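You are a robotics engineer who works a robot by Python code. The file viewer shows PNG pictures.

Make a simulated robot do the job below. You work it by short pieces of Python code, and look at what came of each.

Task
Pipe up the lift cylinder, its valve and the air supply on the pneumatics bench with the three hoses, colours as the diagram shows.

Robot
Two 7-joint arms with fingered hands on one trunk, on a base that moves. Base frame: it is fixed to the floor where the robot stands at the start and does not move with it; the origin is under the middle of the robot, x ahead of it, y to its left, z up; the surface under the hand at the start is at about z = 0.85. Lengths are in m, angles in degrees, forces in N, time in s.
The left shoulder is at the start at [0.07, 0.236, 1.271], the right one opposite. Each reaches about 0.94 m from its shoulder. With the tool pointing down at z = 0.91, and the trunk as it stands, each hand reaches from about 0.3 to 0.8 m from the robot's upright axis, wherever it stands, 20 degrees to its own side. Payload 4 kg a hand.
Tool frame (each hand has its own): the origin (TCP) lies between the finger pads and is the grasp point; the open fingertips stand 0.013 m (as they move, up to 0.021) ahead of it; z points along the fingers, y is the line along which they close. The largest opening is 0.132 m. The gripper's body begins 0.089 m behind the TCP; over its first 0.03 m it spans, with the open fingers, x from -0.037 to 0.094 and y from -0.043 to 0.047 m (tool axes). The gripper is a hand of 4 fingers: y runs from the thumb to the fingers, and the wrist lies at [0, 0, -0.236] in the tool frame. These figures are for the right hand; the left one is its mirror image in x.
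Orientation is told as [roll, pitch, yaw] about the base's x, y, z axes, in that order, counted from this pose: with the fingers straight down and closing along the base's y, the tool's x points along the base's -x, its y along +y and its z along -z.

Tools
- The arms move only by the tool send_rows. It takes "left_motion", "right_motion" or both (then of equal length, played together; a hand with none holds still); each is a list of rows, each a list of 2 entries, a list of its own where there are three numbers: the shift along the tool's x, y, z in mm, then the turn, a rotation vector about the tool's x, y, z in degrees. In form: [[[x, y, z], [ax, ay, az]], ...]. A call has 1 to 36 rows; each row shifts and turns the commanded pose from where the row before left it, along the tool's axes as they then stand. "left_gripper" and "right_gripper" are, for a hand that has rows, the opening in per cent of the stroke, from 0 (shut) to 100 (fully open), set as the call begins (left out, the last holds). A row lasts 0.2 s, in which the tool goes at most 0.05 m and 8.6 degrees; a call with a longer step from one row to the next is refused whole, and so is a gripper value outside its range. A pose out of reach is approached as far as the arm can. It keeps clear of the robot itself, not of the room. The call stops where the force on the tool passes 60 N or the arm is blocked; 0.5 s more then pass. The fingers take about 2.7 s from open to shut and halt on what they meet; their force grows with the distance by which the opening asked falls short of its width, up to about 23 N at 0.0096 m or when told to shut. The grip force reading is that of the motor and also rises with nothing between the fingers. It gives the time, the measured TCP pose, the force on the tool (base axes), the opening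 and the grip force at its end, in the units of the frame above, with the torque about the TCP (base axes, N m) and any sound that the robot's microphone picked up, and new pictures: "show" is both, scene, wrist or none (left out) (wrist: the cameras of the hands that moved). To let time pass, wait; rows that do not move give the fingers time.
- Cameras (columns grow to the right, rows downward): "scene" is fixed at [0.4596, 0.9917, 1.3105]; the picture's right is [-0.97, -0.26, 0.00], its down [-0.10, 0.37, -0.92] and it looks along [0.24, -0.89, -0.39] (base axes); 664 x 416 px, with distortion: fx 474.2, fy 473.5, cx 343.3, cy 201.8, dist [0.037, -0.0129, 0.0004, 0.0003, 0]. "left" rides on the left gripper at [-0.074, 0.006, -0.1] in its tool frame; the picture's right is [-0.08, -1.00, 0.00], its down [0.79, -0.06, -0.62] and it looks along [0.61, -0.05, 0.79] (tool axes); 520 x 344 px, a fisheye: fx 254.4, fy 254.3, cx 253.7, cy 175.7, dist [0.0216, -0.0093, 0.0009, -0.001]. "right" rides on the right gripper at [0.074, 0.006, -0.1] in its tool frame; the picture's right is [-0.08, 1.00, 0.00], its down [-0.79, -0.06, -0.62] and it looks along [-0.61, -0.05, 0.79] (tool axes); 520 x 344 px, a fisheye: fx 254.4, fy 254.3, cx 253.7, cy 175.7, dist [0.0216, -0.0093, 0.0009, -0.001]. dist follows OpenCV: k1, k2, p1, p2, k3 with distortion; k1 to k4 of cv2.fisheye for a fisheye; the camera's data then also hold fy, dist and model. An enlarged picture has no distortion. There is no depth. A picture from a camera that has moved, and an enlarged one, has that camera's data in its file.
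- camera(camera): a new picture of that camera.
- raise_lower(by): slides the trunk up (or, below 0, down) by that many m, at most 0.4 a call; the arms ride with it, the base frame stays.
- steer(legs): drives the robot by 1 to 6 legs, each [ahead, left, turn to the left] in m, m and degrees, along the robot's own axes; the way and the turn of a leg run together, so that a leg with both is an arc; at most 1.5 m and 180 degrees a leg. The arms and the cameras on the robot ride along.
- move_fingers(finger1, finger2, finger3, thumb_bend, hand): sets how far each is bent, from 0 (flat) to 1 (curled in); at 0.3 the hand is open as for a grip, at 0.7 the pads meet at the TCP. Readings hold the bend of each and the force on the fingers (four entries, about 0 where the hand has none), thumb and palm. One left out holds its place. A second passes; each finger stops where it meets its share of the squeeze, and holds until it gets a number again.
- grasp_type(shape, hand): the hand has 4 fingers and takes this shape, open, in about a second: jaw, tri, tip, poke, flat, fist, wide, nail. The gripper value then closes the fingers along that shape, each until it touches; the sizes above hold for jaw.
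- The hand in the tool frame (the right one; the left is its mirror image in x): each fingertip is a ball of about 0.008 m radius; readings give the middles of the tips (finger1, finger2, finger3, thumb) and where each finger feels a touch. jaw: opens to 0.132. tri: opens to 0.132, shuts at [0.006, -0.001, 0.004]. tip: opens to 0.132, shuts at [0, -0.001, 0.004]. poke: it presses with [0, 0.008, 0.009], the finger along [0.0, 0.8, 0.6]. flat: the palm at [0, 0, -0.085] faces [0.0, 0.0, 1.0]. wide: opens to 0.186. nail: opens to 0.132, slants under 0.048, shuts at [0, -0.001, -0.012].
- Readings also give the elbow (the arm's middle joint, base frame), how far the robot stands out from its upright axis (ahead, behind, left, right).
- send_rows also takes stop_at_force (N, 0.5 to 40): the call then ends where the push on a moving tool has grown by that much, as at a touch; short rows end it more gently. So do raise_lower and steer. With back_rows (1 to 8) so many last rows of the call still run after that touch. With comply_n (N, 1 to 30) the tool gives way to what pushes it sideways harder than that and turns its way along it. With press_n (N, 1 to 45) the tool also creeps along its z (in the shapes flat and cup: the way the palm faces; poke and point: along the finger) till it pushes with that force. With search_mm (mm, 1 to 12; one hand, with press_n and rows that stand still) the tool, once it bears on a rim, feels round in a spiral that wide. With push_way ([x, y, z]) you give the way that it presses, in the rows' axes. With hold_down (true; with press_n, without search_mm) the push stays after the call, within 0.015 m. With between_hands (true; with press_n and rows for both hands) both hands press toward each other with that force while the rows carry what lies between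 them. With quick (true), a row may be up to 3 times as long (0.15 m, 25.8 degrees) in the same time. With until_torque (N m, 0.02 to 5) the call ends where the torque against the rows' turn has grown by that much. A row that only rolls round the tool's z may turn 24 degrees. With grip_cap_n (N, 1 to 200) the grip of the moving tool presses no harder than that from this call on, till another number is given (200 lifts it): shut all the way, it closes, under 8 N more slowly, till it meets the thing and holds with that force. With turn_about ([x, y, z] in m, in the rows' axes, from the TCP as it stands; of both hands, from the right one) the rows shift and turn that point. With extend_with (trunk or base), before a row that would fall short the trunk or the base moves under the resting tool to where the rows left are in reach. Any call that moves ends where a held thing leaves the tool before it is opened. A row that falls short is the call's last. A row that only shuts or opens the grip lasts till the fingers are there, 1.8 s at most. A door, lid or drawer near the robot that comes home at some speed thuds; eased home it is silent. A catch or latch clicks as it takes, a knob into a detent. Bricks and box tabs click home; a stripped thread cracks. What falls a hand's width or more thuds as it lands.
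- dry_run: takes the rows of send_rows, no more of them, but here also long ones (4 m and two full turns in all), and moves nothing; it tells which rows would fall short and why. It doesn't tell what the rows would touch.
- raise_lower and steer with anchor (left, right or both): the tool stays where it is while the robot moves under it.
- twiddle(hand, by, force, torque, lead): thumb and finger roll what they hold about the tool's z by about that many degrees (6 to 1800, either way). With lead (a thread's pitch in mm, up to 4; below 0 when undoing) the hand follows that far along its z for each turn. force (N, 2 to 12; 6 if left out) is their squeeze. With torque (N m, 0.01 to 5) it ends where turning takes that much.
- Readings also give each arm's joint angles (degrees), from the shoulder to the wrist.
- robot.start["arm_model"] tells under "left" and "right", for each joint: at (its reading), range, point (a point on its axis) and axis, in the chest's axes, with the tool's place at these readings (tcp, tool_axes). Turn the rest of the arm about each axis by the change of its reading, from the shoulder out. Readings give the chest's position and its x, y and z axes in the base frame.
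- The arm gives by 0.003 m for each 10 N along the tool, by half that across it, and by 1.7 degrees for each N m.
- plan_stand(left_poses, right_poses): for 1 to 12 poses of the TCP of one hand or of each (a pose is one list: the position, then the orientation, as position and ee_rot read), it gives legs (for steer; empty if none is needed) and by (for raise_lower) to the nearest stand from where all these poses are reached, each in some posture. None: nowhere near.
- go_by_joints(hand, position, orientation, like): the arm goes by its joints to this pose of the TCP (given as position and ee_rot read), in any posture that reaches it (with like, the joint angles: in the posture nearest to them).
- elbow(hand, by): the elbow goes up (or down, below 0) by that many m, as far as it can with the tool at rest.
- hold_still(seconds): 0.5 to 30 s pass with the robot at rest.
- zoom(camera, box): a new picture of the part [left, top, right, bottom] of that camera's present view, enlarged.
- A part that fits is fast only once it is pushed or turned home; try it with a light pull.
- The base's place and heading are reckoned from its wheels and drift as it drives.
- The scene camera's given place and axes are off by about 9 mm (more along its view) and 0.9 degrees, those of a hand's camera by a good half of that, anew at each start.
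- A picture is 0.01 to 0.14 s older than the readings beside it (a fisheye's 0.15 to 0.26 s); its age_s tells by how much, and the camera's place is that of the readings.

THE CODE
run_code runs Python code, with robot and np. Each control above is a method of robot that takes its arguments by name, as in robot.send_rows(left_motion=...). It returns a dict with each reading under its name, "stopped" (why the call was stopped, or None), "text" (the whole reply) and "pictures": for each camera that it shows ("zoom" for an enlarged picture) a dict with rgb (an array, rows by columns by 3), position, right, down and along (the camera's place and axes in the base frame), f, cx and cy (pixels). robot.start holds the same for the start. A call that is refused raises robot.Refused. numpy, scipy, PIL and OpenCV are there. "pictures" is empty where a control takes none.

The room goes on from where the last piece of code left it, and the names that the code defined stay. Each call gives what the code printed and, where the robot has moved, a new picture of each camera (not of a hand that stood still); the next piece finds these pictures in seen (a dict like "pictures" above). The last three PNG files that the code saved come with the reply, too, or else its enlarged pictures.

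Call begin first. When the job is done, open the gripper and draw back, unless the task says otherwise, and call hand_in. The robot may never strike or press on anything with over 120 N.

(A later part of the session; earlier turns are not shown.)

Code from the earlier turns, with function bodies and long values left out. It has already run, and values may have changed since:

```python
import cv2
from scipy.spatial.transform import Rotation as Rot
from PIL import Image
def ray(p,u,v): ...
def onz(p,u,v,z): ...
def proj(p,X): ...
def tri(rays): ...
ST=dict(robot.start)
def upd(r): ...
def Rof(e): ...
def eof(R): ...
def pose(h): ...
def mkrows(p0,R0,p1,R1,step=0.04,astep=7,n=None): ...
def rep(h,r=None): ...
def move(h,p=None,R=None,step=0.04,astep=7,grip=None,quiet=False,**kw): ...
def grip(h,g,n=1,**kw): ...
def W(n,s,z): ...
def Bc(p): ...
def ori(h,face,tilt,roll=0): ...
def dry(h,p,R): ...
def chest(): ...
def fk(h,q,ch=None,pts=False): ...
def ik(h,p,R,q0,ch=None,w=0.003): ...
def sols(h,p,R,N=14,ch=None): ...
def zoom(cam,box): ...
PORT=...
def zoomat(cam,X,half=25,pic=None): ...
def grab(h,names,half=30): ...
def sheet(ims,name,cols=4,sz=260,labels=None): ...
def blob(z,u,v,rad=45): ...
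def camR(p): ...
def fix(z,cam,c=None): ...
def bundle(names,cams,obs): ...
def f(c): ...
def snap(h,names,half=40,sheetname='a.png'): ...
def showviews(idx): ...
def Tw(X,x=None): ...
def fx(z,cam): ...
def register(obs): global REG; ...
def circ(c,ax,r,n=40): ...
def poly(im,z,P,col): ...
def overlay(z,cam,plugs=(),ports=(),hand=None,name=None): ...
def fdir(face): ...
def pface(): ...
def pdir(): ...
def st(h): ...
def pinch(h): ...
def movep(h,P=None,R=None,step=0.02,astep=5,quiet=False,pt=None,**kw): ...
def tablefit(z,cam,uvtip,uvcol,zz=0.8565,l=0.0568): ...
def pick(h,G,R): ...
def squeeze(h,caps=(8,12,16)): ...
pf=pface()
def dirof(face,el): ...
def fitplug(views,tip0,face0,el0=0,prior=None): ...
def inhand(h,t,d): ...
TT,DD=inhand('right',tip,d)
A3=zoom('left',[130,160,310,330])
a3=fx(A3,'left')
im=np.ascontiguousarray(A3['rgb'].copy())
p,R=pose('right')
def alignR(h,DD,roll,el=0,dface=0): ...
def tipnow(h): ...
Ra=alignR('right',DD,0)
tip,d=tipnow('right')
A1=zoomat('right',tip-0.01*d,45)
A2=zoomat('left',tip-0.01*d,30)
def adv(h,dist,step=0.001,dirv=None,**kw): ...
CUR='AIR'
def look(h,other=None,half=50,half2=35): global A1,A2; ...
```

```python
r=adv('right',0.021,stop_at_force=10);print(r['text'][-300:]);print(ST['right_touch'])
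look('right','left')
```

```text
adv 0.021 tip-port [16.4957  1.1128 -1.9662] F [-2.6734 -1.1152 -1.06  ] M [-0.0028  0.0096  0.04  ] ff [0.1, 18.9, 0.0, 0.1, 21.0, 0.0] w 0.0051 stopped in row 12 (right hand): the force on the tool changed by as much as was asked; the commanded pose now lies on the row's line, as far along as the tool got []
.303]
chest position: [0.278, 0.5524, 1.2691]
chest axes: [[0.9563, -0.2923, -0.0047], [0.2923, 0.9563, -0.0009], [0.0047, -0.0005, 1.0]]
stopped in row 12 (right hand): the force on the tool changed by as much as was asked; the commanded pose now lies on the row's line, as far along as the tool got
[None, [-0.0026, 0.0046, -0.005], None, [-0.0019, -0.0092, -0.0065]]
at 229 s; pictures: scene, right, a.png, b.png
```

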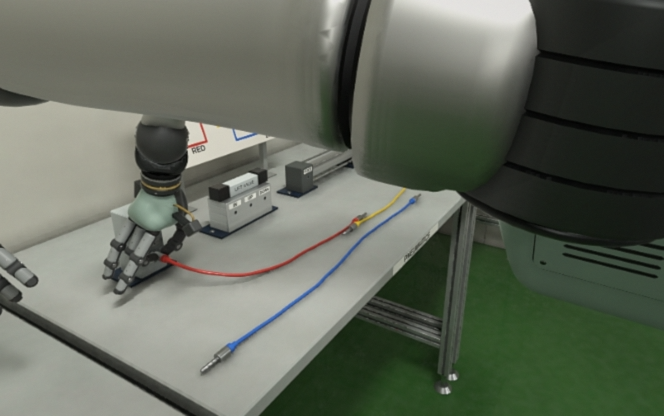

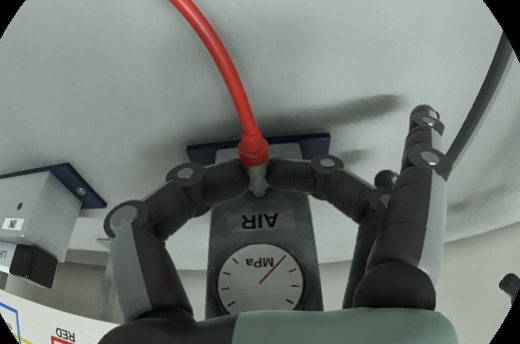

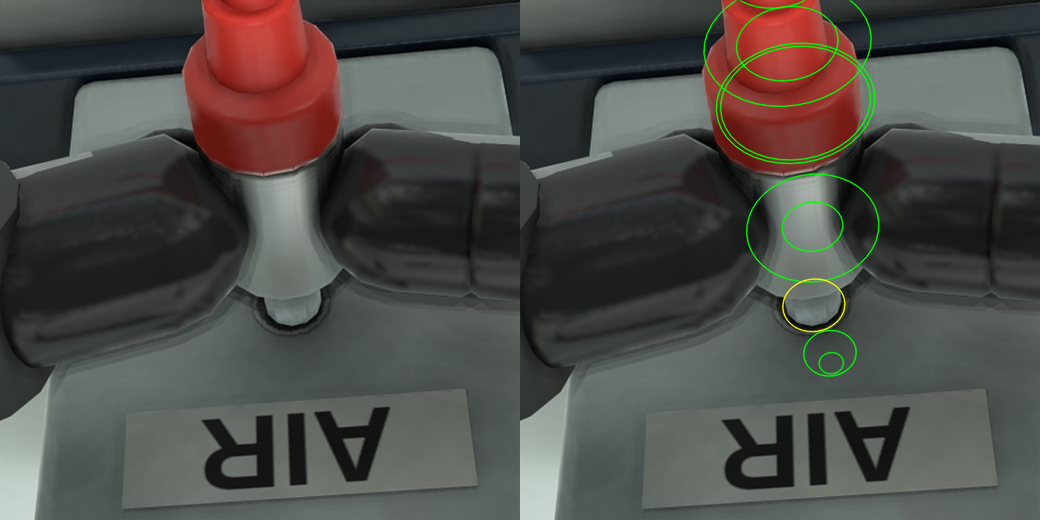

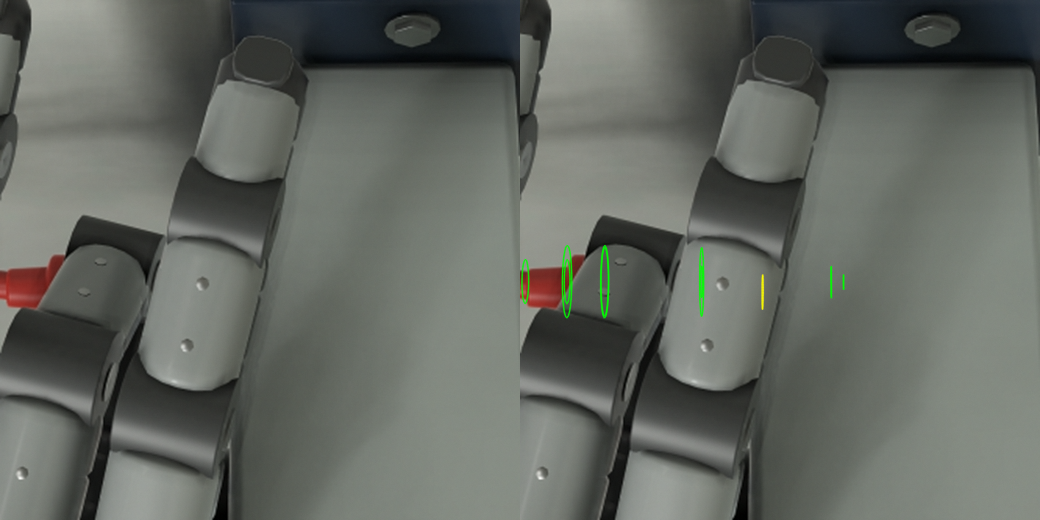

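```python
for i in range(10):
    r=adv('right',0.001,step=0.0005)
    F=Bc(ST['right_mean force'])
    if F[0]<-20 or r['stopped']: break
look('right','left');print(ST['right_touch'])
```

```text
adv 0.001 tip-port [16.5241  1.017  -2.0662] F [-3.8235  0.0564 -0.17  ] M [-0.0067 -0.0124  0.01  ] ff [0.1, 19.7, 0.0, 0.0, 20.4, 0.1] w 0.0051 None []
adv 0.001 tip-port [16.62    1.0724 -2.1652] F [-6.2071 -1.4736  0.2   ] M [-0.0107 -0.0344 -0.03  ] ff [0.0, 19.4, 0.0, 0.1, 22.2, 0.0] w 0.0052 None []
adv 0.001 tip-port [16.5955  1.1682 -2.1332] F [-9.5719 -2.8249 -0.81  ] M [ 0.0046 -0.0508 -0.04  ] ff [0.1, 19.3, 0.0, 0.1, 22.7, 0.0] w 0.0052 None []
adv 0.001 tip-port [17.8988  1.3322 -3.1337] F [-13.0591  -3.5867   0.44  ] M [ 0.0103 -0.07   -0.03  ] ff [0.0, 18.8, 0.1, 0.1, 23.5, 0.0] w 0.0052 None []
adv 0.001 tip-port [18.7479  2.0677 -3.3017] F [-12.9131  -3.1993  -0.05  ] M [ 0.0131 -0.0795  0.01  ] ff [0.0, 19.1, 0.0, 0.0, 22.9, 0.1] w 0.0052 None []
adv 0.001 tip-port [18.9396  2.111  -3.4022] F [-14.8453  -3.5422   0.97  ] M [ 0.038 -0.093 -0.02 ] ff [0.0, 19.1, 0.0, 0.0, 23.5, 0.0] w 0.0052 None []
adv 0.001 tip-port [20.3565  1.9184 -2.3017] F [-13.8723  -3.0245   0.27  ] M [ 0.0476 -0.0902 -0.06  ] ff [0.1, 19.8, 0.0, 0.0, 23.6, 0.1] w 0.0052 None []
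adv 0.001 tip-port [22.9697  0.2973 -2.5697] F [-14.4437  -3.7361   1.    ] M [ 0.0142 -0.0479 -0.03  ] ff [0.1, 19.8, 0.0, 0.1, 24.4, 0.0] w 0.0052 None []
adv 0.001 tip-port [23.1407  1.63   -1.0377] F [-13.064   -3.0771  -0.9   ] M [ 0.0447 -0.0806 -0.03  ] ff [0.0, 19.3, 0.1, 0.1, 23.3, 0.1] w 0.0051 None []
adv 0.001 tip-port [24.593   1.6576 -2.3692] F [-11.6081  -3.3446   0.07  ] M [ 0.0199 -0.0671 -0.04  ] ff [0.0, 18.8, 0.1, 0.0, 22.8, 0.0] w 0.0047 None []
[None, [-0.0037, 0.0038, -0.0054], None, [-0.003, -0.0087, -0.0059]]
at 241 s; pictures: scene, right, a.png, b.png
```

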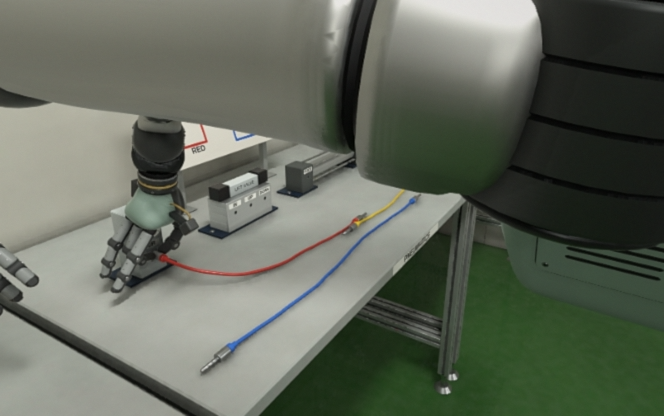

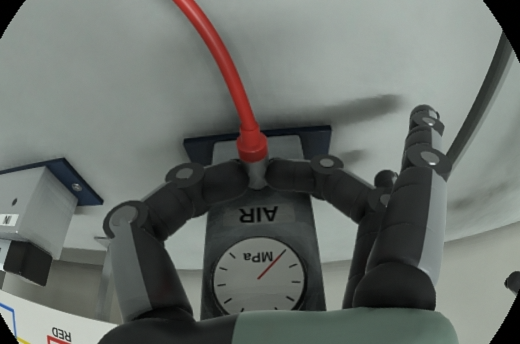

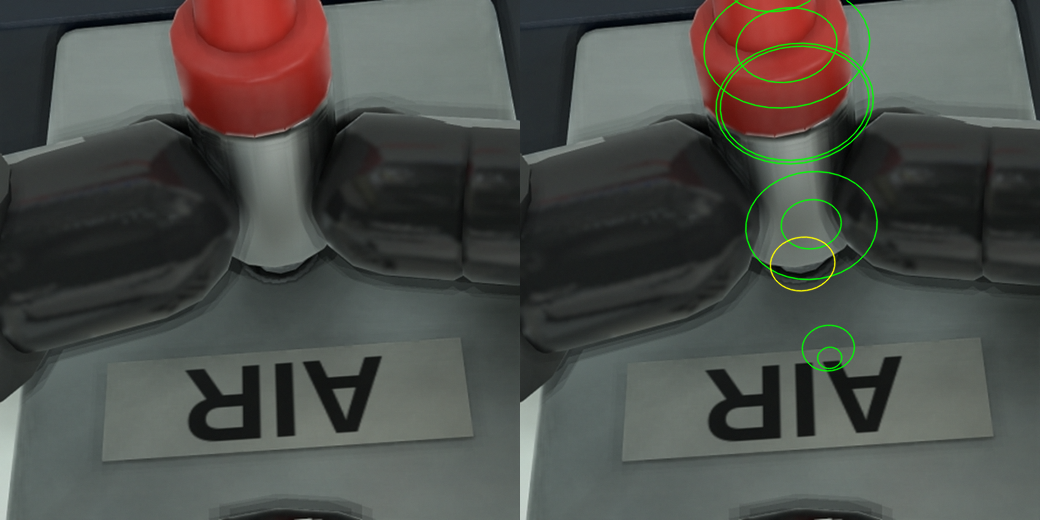

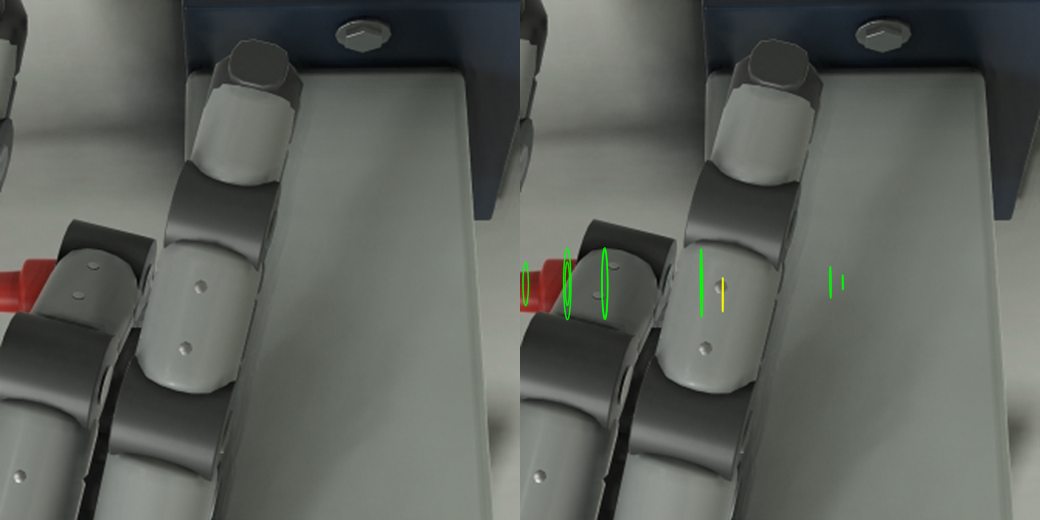

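```python
LOG=[]
def upd(r):
    for k,v in r.items():
        if k not in('pictures',): ST[k]=v
    LOG.append(r.get('text',''))
    for k in r:
        if 'sound' in k or 'heard' in k or 'micro' in k: print('SOUND',k,r[k])
    for l in r.get('text','').split('\n'):
        if any(w in l for w in ('sound','click','heard','thud','microph')): print('SOUND:',l)
    return r
print([k for k in ST.keys()])
r=adv('right',-0.003,step=0.0005)
r=grip('right',18,n=8);st('right')
r=adv('right',-0.018,step=0.003);
A1=zoomat('right',PORT['AIR']-0.02*pdir(),50);A2=zoomat('left',PORT['AIR']-0.025*pdir(),35)
```

```text
['stopped', 'text', 'clock', 'left_position', 'left_ee_rot', 'left_contact_force', 'left_moment', 'left_width', 'left_gripper_force', 'left_shape', 'left_bend', 'left_finger forces', 'left_fingertips', 'left_joint angles', 'left_elbow', 'right_position', 'right_ee_rot', 'right_contact_force', 'right_moment', 'right_width', 'right_gripper_force', 'right_shape', 'right_bend', 'right_finger forces', 'right_fingertips', 'right_joint angles', 'right_elbow', 'trunk travel left (down, up)', 'robot x, y, heading', 'stands out', 'chest position', 'chest axes', 'pictures', 'arm_model', 'left_mean force', 'right_mean force', "right joints allow a turn about the tool's z of", "left joints allow a turn about the tool's z of", 'right_touch', 'stopped in row 9 (right hand)', 'stopped in row 5 (right hand)', 'stopped in row 12 (right hand)', 'left hand out of reach, approached as far as the arm can', 'stopped in row 17 (right hand)']
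adv -0.003 tip-port [24.514   1.4655 -1.9652] F [-3.3974 -1.3818 -1.33  ] M [-0.0028  0.0096 -0.04  ] ff [0.0, 18.2, 0.1, 0.1, 20.8, 0.1] w 0.0042 None []
right p [0.9707 0.3739 0.8899] e [0.1, -14.8, -17.0] F [0.6, -0.4, 0.3] M [-0.01, -0.01, -0.02] w 0.024 g 0.1 ff [0.0, 0.1, 0.1, 0.0, 0.0, 0.0] stop None
   tips [[0.0226, 0.1015, -0.0124], [-0.0003, 0.02, -0.0096], [-0.0231, 0.1013, -0.011], [0.0, -0.0218, -0.0132]] touch [None, [-0.0031, 0.0049, -0.005], None, [-0.0033, -0.0099, -0.0058]] mean [-0.49, -0.14, 0.02]
adv -0.018 tip-port [ 2.9619 -0.3918 -0.0983] F [ 0.2027 -0.3676 -0.17  ] M [-0.0355 -0.0209  0.03  ] ff [0.0, 0.0, 0.0, 0.0, 0.0, 0.0] w 0.024 None []
at 248 s; pictures: scene, right, 421_zoom.png, 423_zoom.png
```

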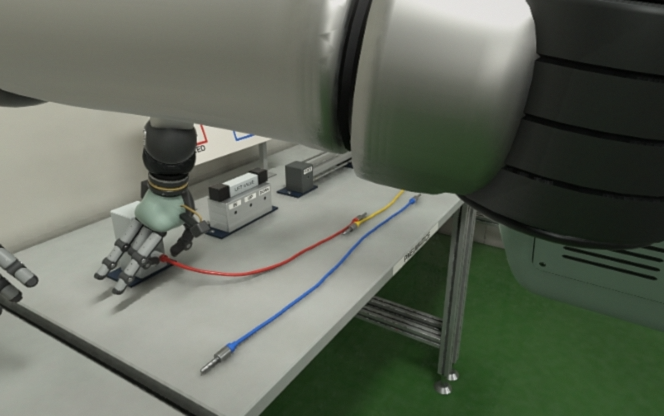

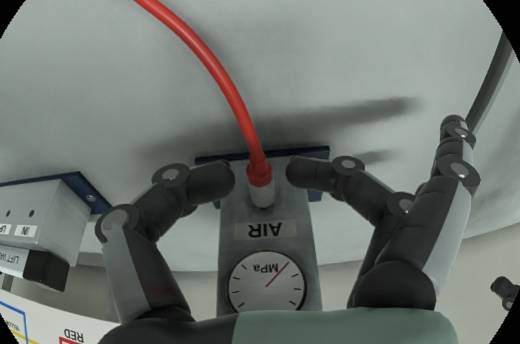

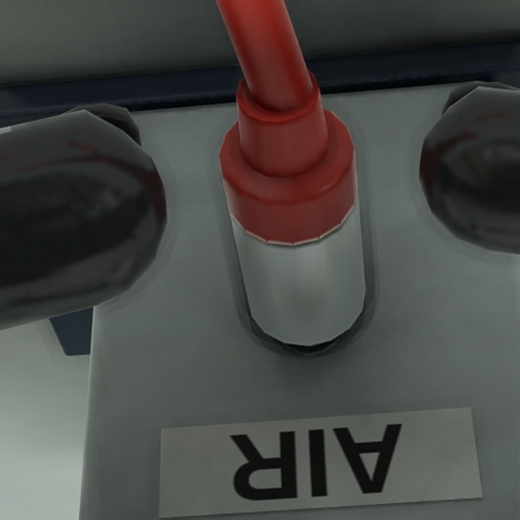

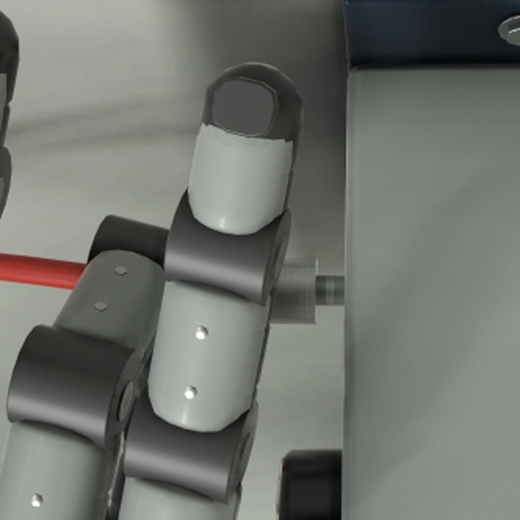

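```python
a=fx(A1,'right');p,R=pose('right')
o,dr=ray(a,293,189);t=-np.dot(o-p,R[:,0])/np.dot(dr,R[:,0]);Xb=o+t*dr
print('ball mid in tool',R.T@(Xb-p),'rel port',Bc(Xb-PORT['AIR']))
tip,d=fitplug([(A1,'right',[('c',0.049,0.0074,(292,245)),('c',0.029,0.007,(305,346)),('e',0.0074,(221,165)),('e',0.0074,(356,150)),('c',0.0568,0.0074,(290,209)),('e',0.007,(243,305)),('e',0.007,(365,295))]),
  (A2,'left',[('p',0.029,(315,291)),('a',(340,290)),('a',(275,291))])],PORT['AIR']+0.022*pdir(),pf)
print(Bc(tip-PORT['AIR']))
z=zoomat('left',PORT['AIR']-0.008*pdir(),12)
```

```text
ball mid in tool [ 0.      0.0011 -0.0093] rel port [-0.0384  0.0008  0.0066]
tip [0.8606 0.6328 0.8963] face -0.4 el 3.3 res [ 0.7  1.1 -0.6 -0.6  0.5 -0.2  0.3 -0.5 -0.1  0.6  0.1 -1. ]
[ 0.0198 -0.      0.0034]
at 248 s; pictures: 426_zoom.png
```

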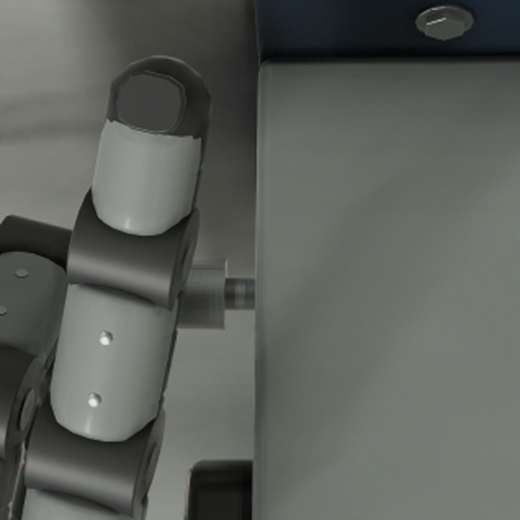

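```python
p,R=pose('right')
move('right',p+W(-0.005,-0.0008,-0.0055),R,step=0.002)
r=grip('right',0,n=10,grip_cap_n=6);upd(robot.hold_still(seconds=0.6));st('right')
A1=zoomat('right',PORT['AIR']-0.03*pdir(),50);A2=zoomat('left',PORT['AIR']-0.025*pdir(),35)
```

```text
right p [0.9472 0.3789 0.8842] e [-0.2, -14.8, -17.0] F [0.0, 0.5, 0.0] M [0.01, -0.01, 0.02] w 0.024 g 0.0 ff [0.0, 0.1, 0.1, 0.0, 0.0, 0.1] stop None
right p [0.9473 0.3792 0.884 ] e [-0.2, -14.9, -17.0] F [-1.0, 0.3, -0.2] M [0.02, -0.01, 0.05] w 0.0027 g 6.7 ff [0.0, 5.0, 0.0, 0.0, 5.0, 0.0] stop None
   tips [[0.0226, 0.0778, 0.0045], [-0.0003, 0.0082, -0.0098], [-0.023, 0.0776, 0.0038], [0.0005, -0.0129, -0.0118]] touch [None, [-0.0011, 0.0037, -0.0108], None, [0.0002, -0.0066, -0.0114]] mean [-0.41, 0.91, -0.08]
at 254 s; pictures: scene, right, 431_zoom.png, 433_zoom.png
```

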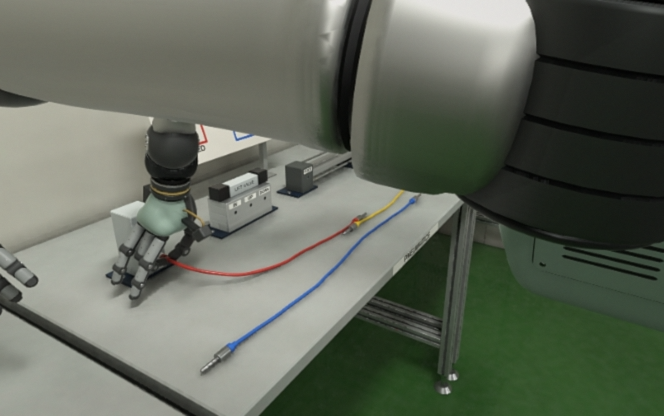

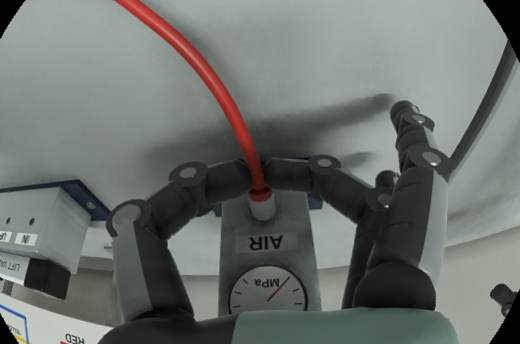

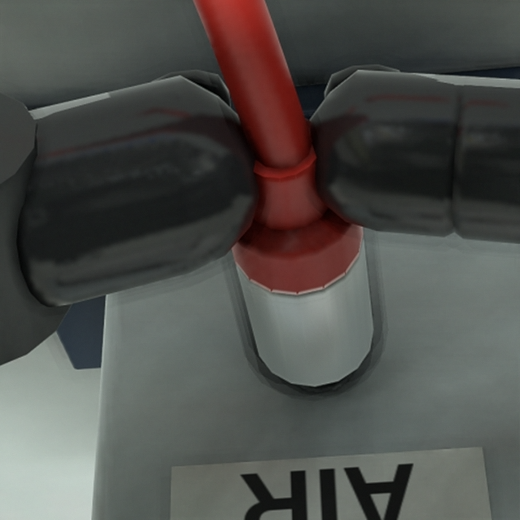

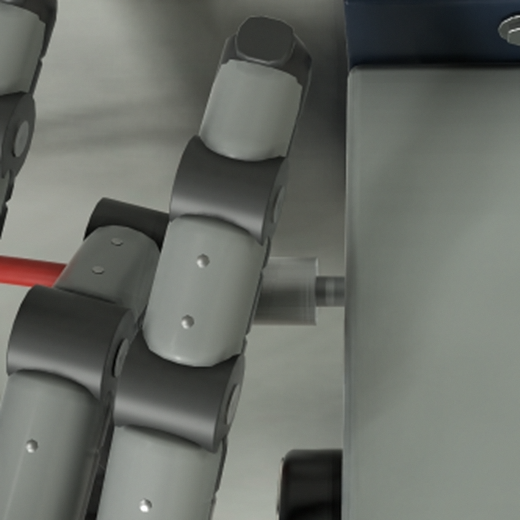

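```python
squeeze('right',(12,200))
for i in range(14):
    r=adv('right',0.001,step=0.0005)
    F=Bc(ST['right_mean force'])
    if F[0]<-28 or r['stopped']: break
print(ST['right_touch'])
A1=zoomat('right',PORT['AIR']-0.03*pdir(),50);A2=zoomat('left',PORT['AIR']-0.025*pdir(),35)
```

```text
12 0.0023 [0.1, 5.1, 0.0, 0.0, 5.0, 0.1] [None, [-0.0005, 0.002, -0.0108], None, [0.0, -0.0062, -0.0105]] None
200 0.0019 [0.0, 7.4, 0.0, 0.0, 7.7, 0.0] [None, [-0.0004, 0.002, -0.0108], None, [-0.0004, -0.0057, -0.0114]] None
adv 0.001 tip-port [-1.0508 -0.2245 -6.5983] F [-1.9552  1.0374  0.16  ] M [-0.0288 -0.0085  0.05  ] ff [0.0, 8.6, 0.0, 0.1, 8.6, 0.0] w 0.0019 None []
adv 0.001 tip-port [-0.532  -0.9064 -7.4662] F [-5.7066  0.6041  0.39  ] M [-0.027  -0.0497  0.06  ] ff [0.1, 16.6, 0.0, 0.0, 17.8, 0.1] w 0.0018 None []
adv 0.001 tip-port [-0.3402 -0.8496 -7.7662] F [-7.8287  0.4448  0.19  ] M [-0.0444 -0.0966  0.01  ] ff [0.1, 16.8, 0.1, 0.0, 18.8, 0.1] w 0.002 None []
adv 0.001 tip-port [-0.2727 -0.7253 -7.2662] F [-8.5333 -0.2749  0.46  ] M [-0.0416 -0.1062  0.03  ] ff [0.1, 17.2, 0.0, 0.0, 18.7, 0.0] w 0.002 None []
adv 0.001 tip-port [ 0.7575 -0.2356 -5.9337] F [-10.4097   0.5668   0.24  ] M [-0.0206 -0.1417  0.03  ] ff [0.0, 17.6, 0.0, 0.0, 19.0, 0.1] w 0.002 None []
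adv 0.001 tip-port [ 1.9179 -0.3066 -6.8978] F [-11.2286  -0.5414   1.06  ] M [ 0.0149 -0.1207  0.    ] ff [0.0, 17.3, 0.0, 0.1, 19.7, 0.0] w 0.0021 None []
adv 0.001 tip-port [ 2.3521  1.0711 -7.3337] F [-11.6228  -0.6894   0.53  ] M [-0.0082 -0.1484 -0.02  ] ff [0.0, 17.2, 0.0, 0.0, 19.9, 0.0] w 0.0021 None []
adv 0.001 tip-port [ 3.4743  1.5078 -7.4337] F [-12.4104  -0.4951   0.1   ] M [-0.0579 -0.1214  0.    ] ff [0.1, 17.3, 0.0, 0.0, 19.9, 0.0] w 0.0021 None []
adv 0.001 tip-port [ 3.4743  1.5078 -7.4337] F [-12.2354  -0.558    0.36  ] M [ 0.0273 -0.1275 -0.02  ] ff [0.1, 17.3, 0.0, 0.0, 19.9, 0.0] w 0.0021 None []
adv 0.001 tip-port [ 5.4167  0.9359 -7.8337] F [-11.1239  -0.719    1.26  ] M [-0.0167 -0.1197  0.    ] ff [0.0, 17.1, 0.0, 0.0, 19.8, 0.0] w 0.0021 None []
SOUND heard snap
SOUND: heard: snap
adv 0.001 tip-port [ 6.869  -0.094  -7.4337] F [-11.4371  -0.1547   1.17  ] M [-0.0206 -0.1417  0.01  ] ff [0.1, 17.6, 0.1, 0.0, 19.4, 0.0] w 0.0021 None ['heard: snap']
adv 0.001 tip-port [ 6.8014 -0.1503 -7.8337] F [-11.419   -0.4622   0.56  ] M [-0.0302 -0.1445  0.01  ] ff [0.1, 17.6, 0.0, 0.1, 19.7, 0.1] w 0.0021 None []
adv 0.001 tip-port [ 6.315   0.4356 -7.2337] F [-16.1327  -0.8155  -0.54  ] M [-0.0227 -0.2049 -0.02  ] ff [0.1, 18.4, 0.0, 0.0, 20.8, 0.0] w 0.0023 None []
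adv 0.001 tip-port [ 6.4108  0.464  -7.6337] F [-17.3202  -0.7501  -0.16  ] M [-0.0075 -0.2212  0.    ] ff [0.0, 18.7, 0.1, 0.0, 21.4, 0.0] w 0.0024 None []
[None, [-0.0005, 0.0034, -0.0122], None, [-0.0001, -0.0065, -0.0116]]
at 272 s; pictures: scene, right, 468_zoom.png, 470_zoom.png
```

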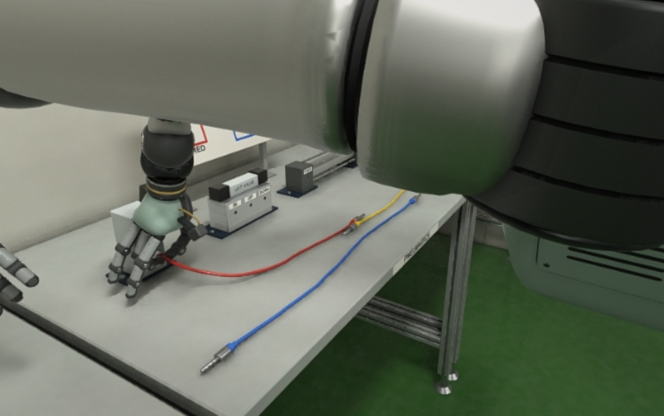

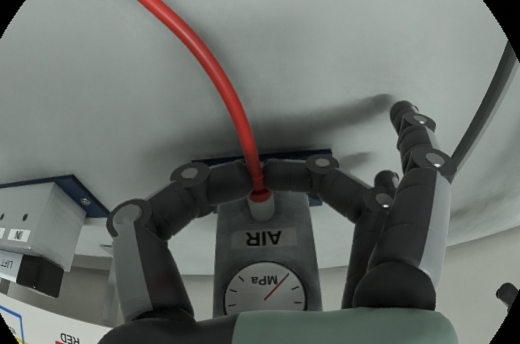

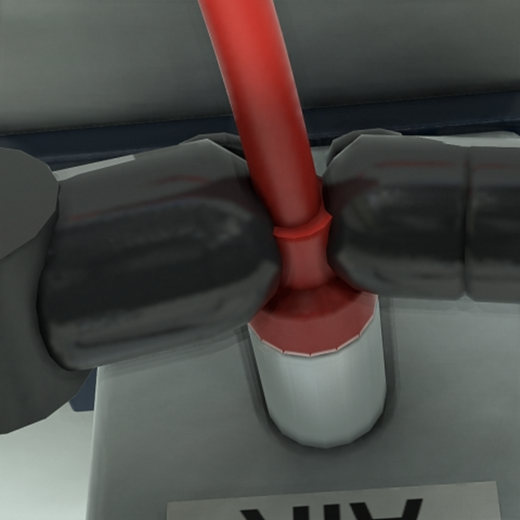

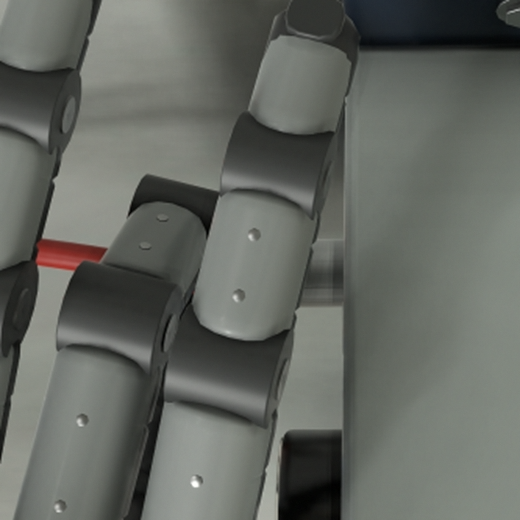

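```python
def tug(h,Fmax=6):
    for i in range(12):
        r=adv(h,-0.0015,step=0.00075)
        if Bc(ST[h+'_mean force'])[0]>Fmax or r['stopped']: break
    r=adv(h,0.0015,step=0.00075)
def release(h,g=16):
    r=grip(h,g,n=8);upd(robot.hold_still(seconds=0.5))
    p,R=pose(h)
    move(h,p+W(-0.006,0,0.03),R,step=0.005,stop_at_force=5)
    move(h,p+W(-0.05,0,0.09),R,step=0.02,stop_at_force=8)
tug('right')
release('right')
A2=zoomat('left',PORT['AIR']-0.025*pdir(),35)
```

```text
adv -0.0015 tip-port [ 6.3434  0.3398 -7.5337] F [-14.6792   0.1574  -1.19  ] M [ 0.0444 -0.185  -0.04  ] ff [0.1, 18.8, 0.0, 0.0, 20.2, 0.0] w 0.0023 None []
adv -0.0015 tip-port [ 6.0311  0.3504 -7.4017] F [-9.8528  0.6588 -0.67  ] M [-0.0224 -0.1005  0.02  ] ff [0.0, 18.4, 0.0, 0.0, 19.4, 0.0] w 0.0019 None []
adv -0.0015 tip-port [ 5.9031  0.2955 -7.1332] F [-8.2883 -0.8907 -0.8   ] M [-0.0117 -0.066  -0.01  ] ff [0.0, 17.9, 0.1, 0.0, 19.7, 0.1] w 0.0019 None []
adv -0.0015 tip-port [ 5.7642  0.0199 -7.1662] F [-3.7361  0.6768 -0.33  ] M [-0.0192 -0.0057  0.03  ] ff [0.0, 16.7, 0.0, 0.0, 18.2, 0.0] w 0.0017 None []
adv -0.0015 tip-port [ 5.6683 -0.0085 -6.6662] F [-3.2581  0.6828 -1.38  ] M [-0.0039 -0.022   0.02  ] ff [0.0, 17.3, 0.0, 0.0, 17.4, 0.1] w 0.0017 None []
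adv -0.0015 tip-port [ 5.3593 -0.7258 -6.1662] F [ 1.7632  1.6174 -0.56  ] M [-0.0209  0.0355  0.01  ] ff [0.0, 12.1, 0.1, 0.0, 11.3, 0.0] w 0.0002 None []
adv -0.0015 tip-port [ 4.2368 -0.1184 -5.7983] F [ 4.5494  0.7322 -0.18  ] M [-0.0103  0.07    0.01  ] ff [0.0, 15.2, 0.0, 0.1, 16.5, 0.2] w 0.0006 None []
adv -0.0015 tip-port [ 5.635  -1.7254 -5.7293] F [ 8.9077  1.6165 -0.79  ] M [-0.0188  0.0987  0.03  ] ff [0.0, 15.5, 0.0, 0.1, 16.2, 0.0] w 0.0 None []
adv 0.0015 tip-port [ 5.8269 -1.6142 -5.8298] F [6.4493 1.4306 0.15  ] M [-0.0351  0.0835  0.03  ] ff [0.0, 15.7, 0.0, 0.0, 16.8, 0.1] w 0.0 None []
right p [0.9461 0.3786 0.916 ] e [-0.1, -15.0, -17.0] F [0.3, 0.4, 0.1] M [0.0, 0.02, -0.02] w 0.0221 g 0.2 ff [0.0, 0.0, 0.1, 0.1, 0.1, 0.0] stop None
right p [0.9062 0.3907 0.9757] e [-0.1, -15.0, -17.0] F [0.2, -0.6, 1.1] M [0.0, 0.03, -0.01] w 0.0221 g 0.0 ff [0.1, 0.1, 0.0, 0.0, 0.0, 0.0] stop None
at 291 s; pictures: scene, right, 495_zoom.png
```

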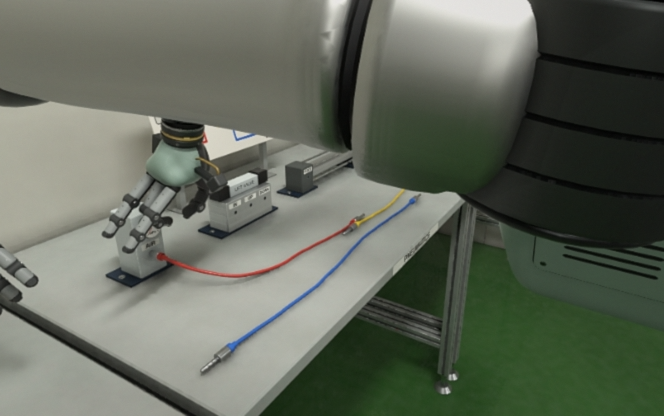

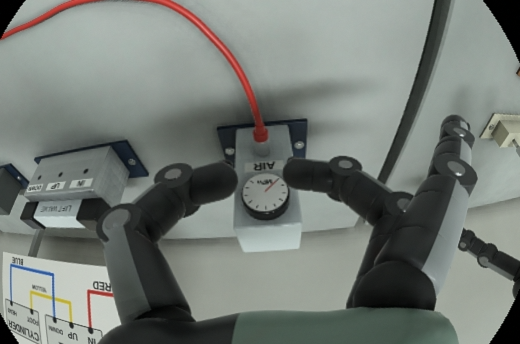

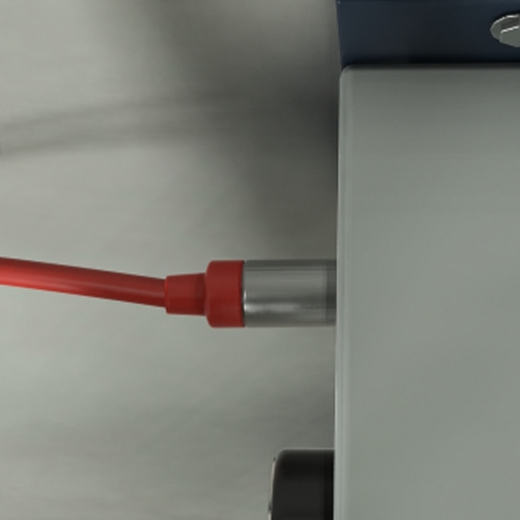

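```python
move('left',W(0.66,0.88,1.05),ori('left',-30,20));print(ST['left_joint angles'])
move('right',W(0.66,0.38,1.03),ori('right',0,20));print(ST['right_joint angles'])
r=upd(robot.steer(legs=[[0.0,-0.34,0]]));print(r['robot x, y, heading'],r['stopped'],Bc(r['chest position']))
r=upd(robot.grasp_type(shape='nail',hand='left'));grip('left',18,n=10)
move('left',W(0.72,0.40,0.97),ori('left',0,25));print(ST['left_joint angles'])
i1=snap('left',['IN','UP','DOWN'])
move('right',W(0.72,0.10,0.98),ori('right',0,25))
i2=snap('right',['FOOT'])
showviews([i1,i2])
```

```text
left p [0.8832 0.6544 1.0517] e [-0.2, 20.1, 133.4] F [0.2, 0.0, -0.2] M [0.01, 0.04, -0.03] w 0.1322 g 0.0 ff [0.0, 0.1, 0.0, 0.0, 0.1, 0.1] stop None
[108.5, 61.3, -98.6, 113.8, -74.8, 2.7, 24.2]
right p [0.7412 0.1758 1.0271] e [0.0, -20.0, -16.4] F [-0.9, 0.0, 0.9] M [0.02, 0.02, 0.04] w 0.022 g 0.0 ff [0.0, 0.1, 0.1, 0.1, 0.0, 0.0] stop None
[115.2, 46.8, -111.0, 116.8, -72.7, -4.6, 68.0]
[0.1747, 0.2289, -17.2] None [0.1058 0.2674 1.2667]
left p [0.8023 0.1796 0.9715] e [0.3, 25.1, 163.9] F [-0.1, -0.8, 0.4] M [-0.01, 0.0, 0.01] w 0.0235 g 0.2 ff [0.0, 0.0, 0.1, 0.0, 0.1, 0.1] stop None
[97.2, 32.7, -100.7, 103.6, -73.4, -19.5, 70.3]
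right p [ 0.7217 -0.1073  0.9773] e [-0.4, -25.0, -16.6] F [-0.4, -0.4, 0.3] M [0.0, -0.03, 0.01] w 0.022 g 0.0 ff [0.0, 0.0, 0.0, 0.0, 0.1, 0.1] stop None
at 309 s; pictures: scene, right, left, a.png
```

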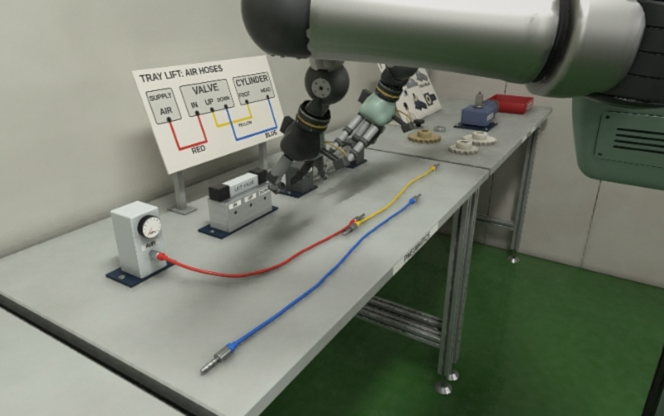

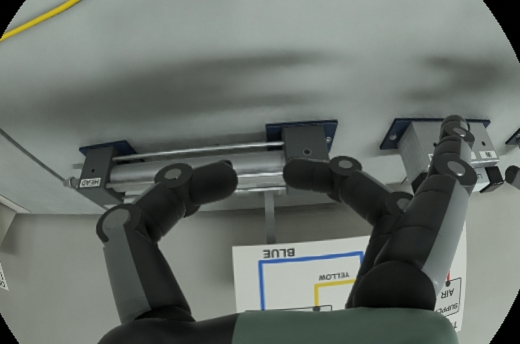

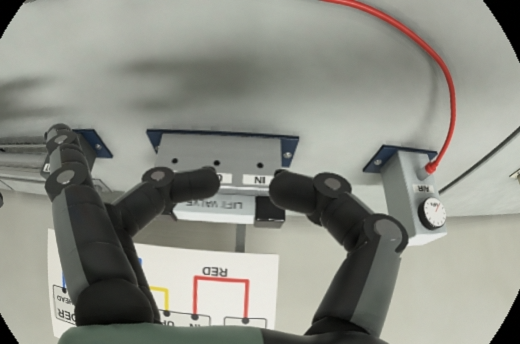

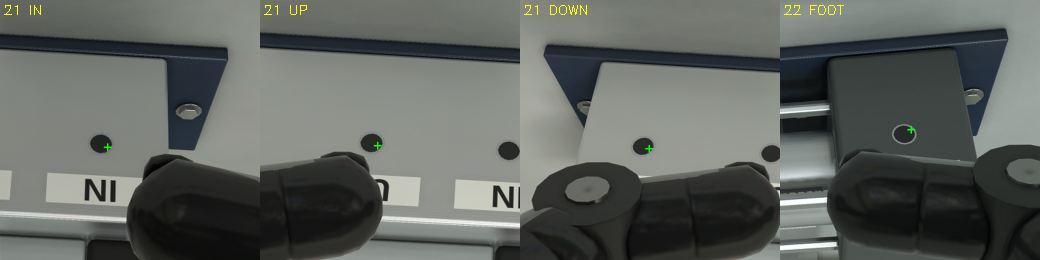

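```python
register([(21,'IN',(101,143)),(21,'UP',(371,142)),(21,'DOWN',(643,146)),(22,'FOOT',(904,133))])
move('right',W(0.64,-0.05,1.02),ori('right',20,15))
move('left',W(0.67,0.25,0.96),ori('left',-90,10));upd(robot.hold_still(seconds=0.5));print(ST['left_joint angles'])
A1=zoomat('left',W(0.66,0.25,0.857),70);A2=zoomat('scene',W(0.66,0.25,0.857),40)
```

```text
REG [0.0009 0.0013 0.0006] 0.23002541564740783 [-0.1  0.1 -0.2  0.2  0.3  0.2  0.3  0.5 -0.  -0.2 -0.9 -0.1 -0.1 -0.2 -0.2  1.2]
right p [ 0.5956 -0.231   1.0218] e [0.4, -15.2, 3.5] F [-0.1, 0.3, 0.7] M [0.03, -0.02, -0.01] w 0.022 g 0.0 ff [0.0, 0.1, 0.1, 0.1, 0.1, 0.1] stop None
left p [0.716  0.0509 0.9588] e [-0.1, 9.7, 73.6] F [-0.8, 0.1, -0.6] M [0.01, -0.03, 0.01] w 0.0235 g 0.0 ff [0.0, 0.1, 0.0, 0.0, 0.0, 0.0] stop None
[100.8, 12.4, -106.7, 82.8, -67.3, 14.9, -16.8]
at 315 s; pictures: scene, right, left, 517_zoom.png, 519_zoom.png
```

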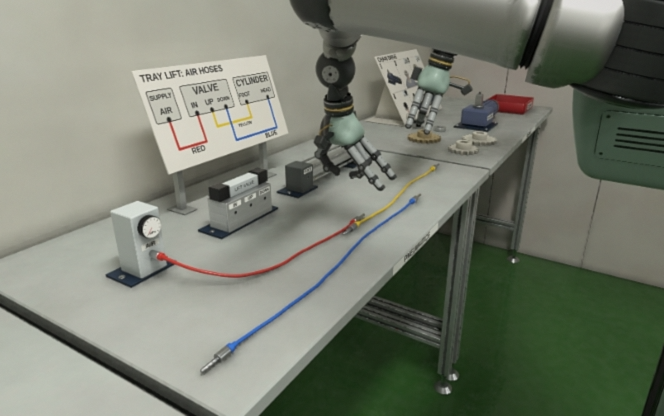

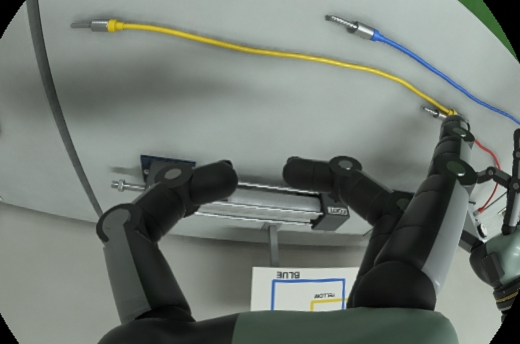

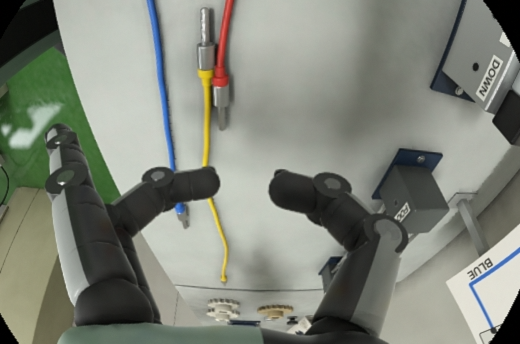

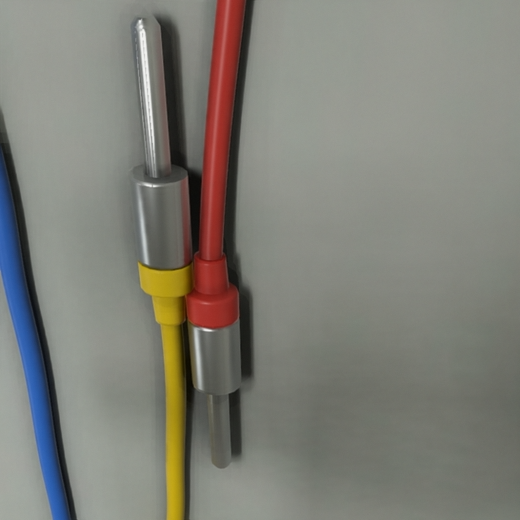

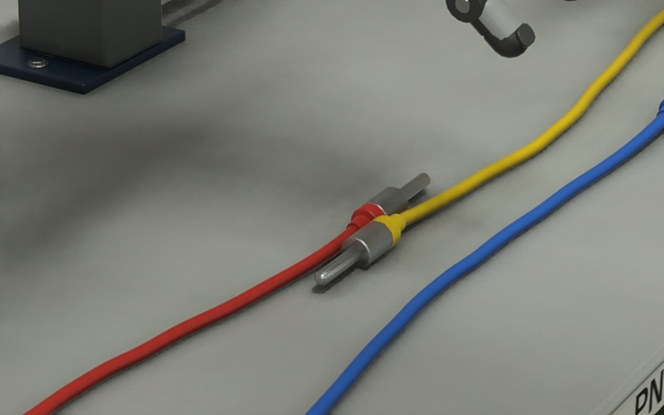

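```python
tip,d,face=tablefit(A1,'left',(221,466),(212,300))
_=tablefit(A1,'left',(146,18),(166,282))
def trace(pic,cam,col,z=0.854,step=0.03):
    rgb=pic['rgb'].astype(int);r,g,b=rgb[...,0],rgb[...,1],rgb[...,2]
    m={'red':(r>g+60)&(r>b+60)&(g<110),'blue':(b>r+60)&(b>g+25),'yellow':(r>b+70)&(g>b+55)&(r>g-5)}[col]
    a=fx(pic,cam);P=np.array([Bc(onz(a,u,v,z)) for v,u in np.argwhere(m)[::2]])
    return P[(P[:,0]>0.45)&(P[:,0]<0.82)&(P[:,1]>-0.35)&(P[:,1]<0.8)]
def prtrace(P,step=0.04):
    print(' '.join(f'({np.median(P[np.abs(P[:,1]-s)<0.006,0]):.3f},{s:.2f})' for s in np.arange(-0.28,0.8,step) if (np.abs(P[:,1]-s)<0.006).any()))
for c in ['red','yellow','blue']:
    print(c);prtrace(trace(seen['scene'],'scene',c))
```

```text
tip [0.6521 0.2026 0.8565] len 0.05392195496817581 face -88.24338309817075
tip [0.6382 0.3151 0.8565] len 0.05481244223992518 face 90.45700667000544
red
(0.659,0.24) (0.654,0.28) (0.655,0.32) (0.659,0.36) (0.666,0.40) (0.669,0.44) (0.670,0.48) (0.682,0.52) (0.716,0.56)
yellow
(0.665,-0.24) (0.655,-0.20) (0.653,-0.16) (0.656,-0.12) (0.648,0.00) (0.643,0.04) (0.638,0.08) (0.635,0.12) (0.633,0.16) (0.638,0.20) (0.643,0.24)
blue
(0.602,0.04) (0.598,0.08) (0.595,0.12) (0.595,0.16) (0.597,0.20) (0.598,0.24) (0.598,0.28) (0.594,0.32) (0.588,0.36) (0.582,0.40) (0.578,0.44) (0.575,0.48) (0.571,0.52) (0.572,0.56) (0.574,0.60) (0.577,0.64) (0.579,0.68)
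at 315 s; pictures: none, as the robot has not moved
```

```python
G=W(0.658,0.345,0.854);Rg=ori('left',-94,0,-3)
movep('left',G+[0,0,0.05],Rg);movep('left',G+[0,0,0.022],Rg,step=0.01,stop_at_force=4);upd(robot.hold_still(seconds=0.5))
p,R=pose('left');print([Bc(p+R@t) for t in np.array(ST['left_fingertips'])])
A1=zoomat('left',G+[0,0,0.005],90)
im=overlay(A1,'left',[],hand='left');poly(im,fx(A1,'left'),circ(G,fdir(-94),0.0035),(0,255,0));Image.fromarray(im).save('a.png')
```

```text
left p [0.7262 0.1468 0.8929] e [3.2, 0.2, 69.4] F [0.1, 0.2, -0.2] M [-0.02, 0.02, -0.01] w 0.0235 g 0.1 ff [0.0, 0.1, 0.0, 0.0, 0.0, 0.0] stop None
   pinch [0.6567 0.3469 0.9038]
left p [0.7272 0.1429 0.8657] e [2.8, -0.1, 69.4] F [-0.2, -0.7, -0.1] M [0.02, 0.06, -0.03] w 0.0235 g 0.0 ff [0.1, 0.0, 0.0, 0.0, 0.0, 0.0] stop None
   pinch [0.6587 0.3434 0.8766]
[array([0.5596, 0.373 , 0.88  ]), array([0.6374, 0.3454, 0.8774]), array([0.553 , 0.3282, 0.8827]), array([0.6792, 0.3419, 0.8776])]
at 319 s; pictures: scene, left, a.png
```

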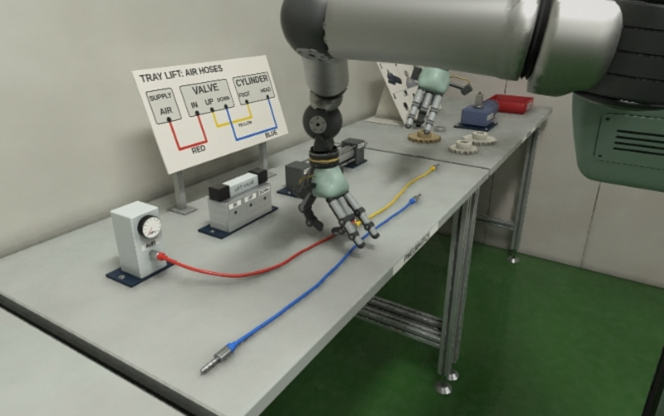

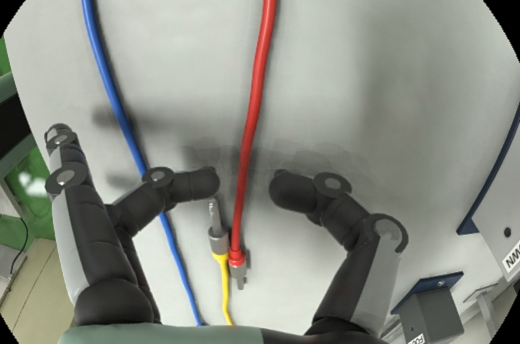

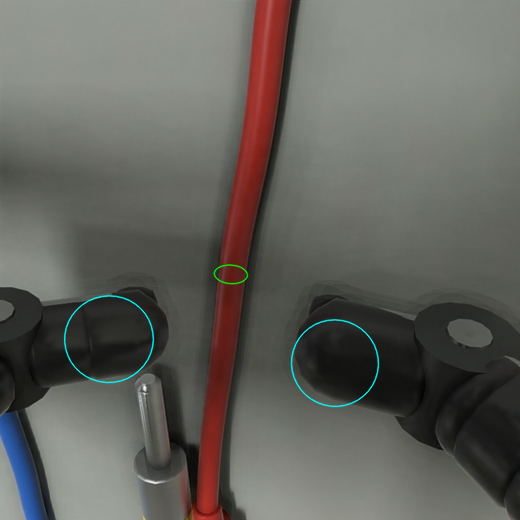

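```python
pick('left',G,Rg)
A2=zoomat('scene',G,70)
```

```text
left p [0.7287 0.1441 0.8473] e [3.1, 0.0, 69.3] F [0.3, 0.3, 2.7] M [-0.05, -0.06, 0.02] w 0.0238 g 0.1 ff [0.0, 0.1, 0.0, 0.0, 3.2, 0.0] stop None
   tips [[-0.0226, 0.0995, -0.0095], [-0.0006, 0.0198, -0.0108], [0.0226, 0.103, -0.0121], [0.0001, -0.0215, -0.0131]] touch [None, None, None, [0.0002, -0.0224, -0.0033]] mean [0.19, 0.03, 1.08]
left p [0.727  0.1448 0.8484] e [3.7, -0.1, 69.4] F [-0.3, 1.6, 3.8] M [0.1, 0.23, 0.01] w 0.0001 g 5.4 ff [1.9, 0.1, 1.0, 0.1, 0.5, 0.0] stop None
   tips [[-0.0229, 0.0891, -0.0023], [-0.0002, 0.0047, -0.0098], [0.0231, 0.0909, -0.0026], [0.0007, -0.0121, -0.0113]] touch [[-0.0235, 0.0904, 0.004], None, [0.0225, 0.0909, 0.004], [-0.0002, -0.0129, -0.0031]] mean [-0.25, 0.16, 3.46]
None
left p [0.7275 0.1443 0.8716] e [3.4, 0.0, 69.4] F [-0.3, 0.5, 0.2] M [-0.02, 0.0, -0.02] w 0.0001 g 5.1 ff [0.0, 0.0, 0.1, 0.0, 0.0, 0.1] stop None
   tips [[-0.0229, 0.0834, 0.0004], [-0.0002, 0.0047, -0.0098], [0.0226, 0.0866, 0.0], [0.0007, -0.0121, -0.0113]] touch [[-0.0235, 0.0904, 0.004], None, [0.0225, 0.0909, 0.004], [-0.0002, -0.0129, -0.0031]] mean [-0.04, 0.17, -0.1]
at 328 s; pictures: scene, left, 533_zoom.png
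```

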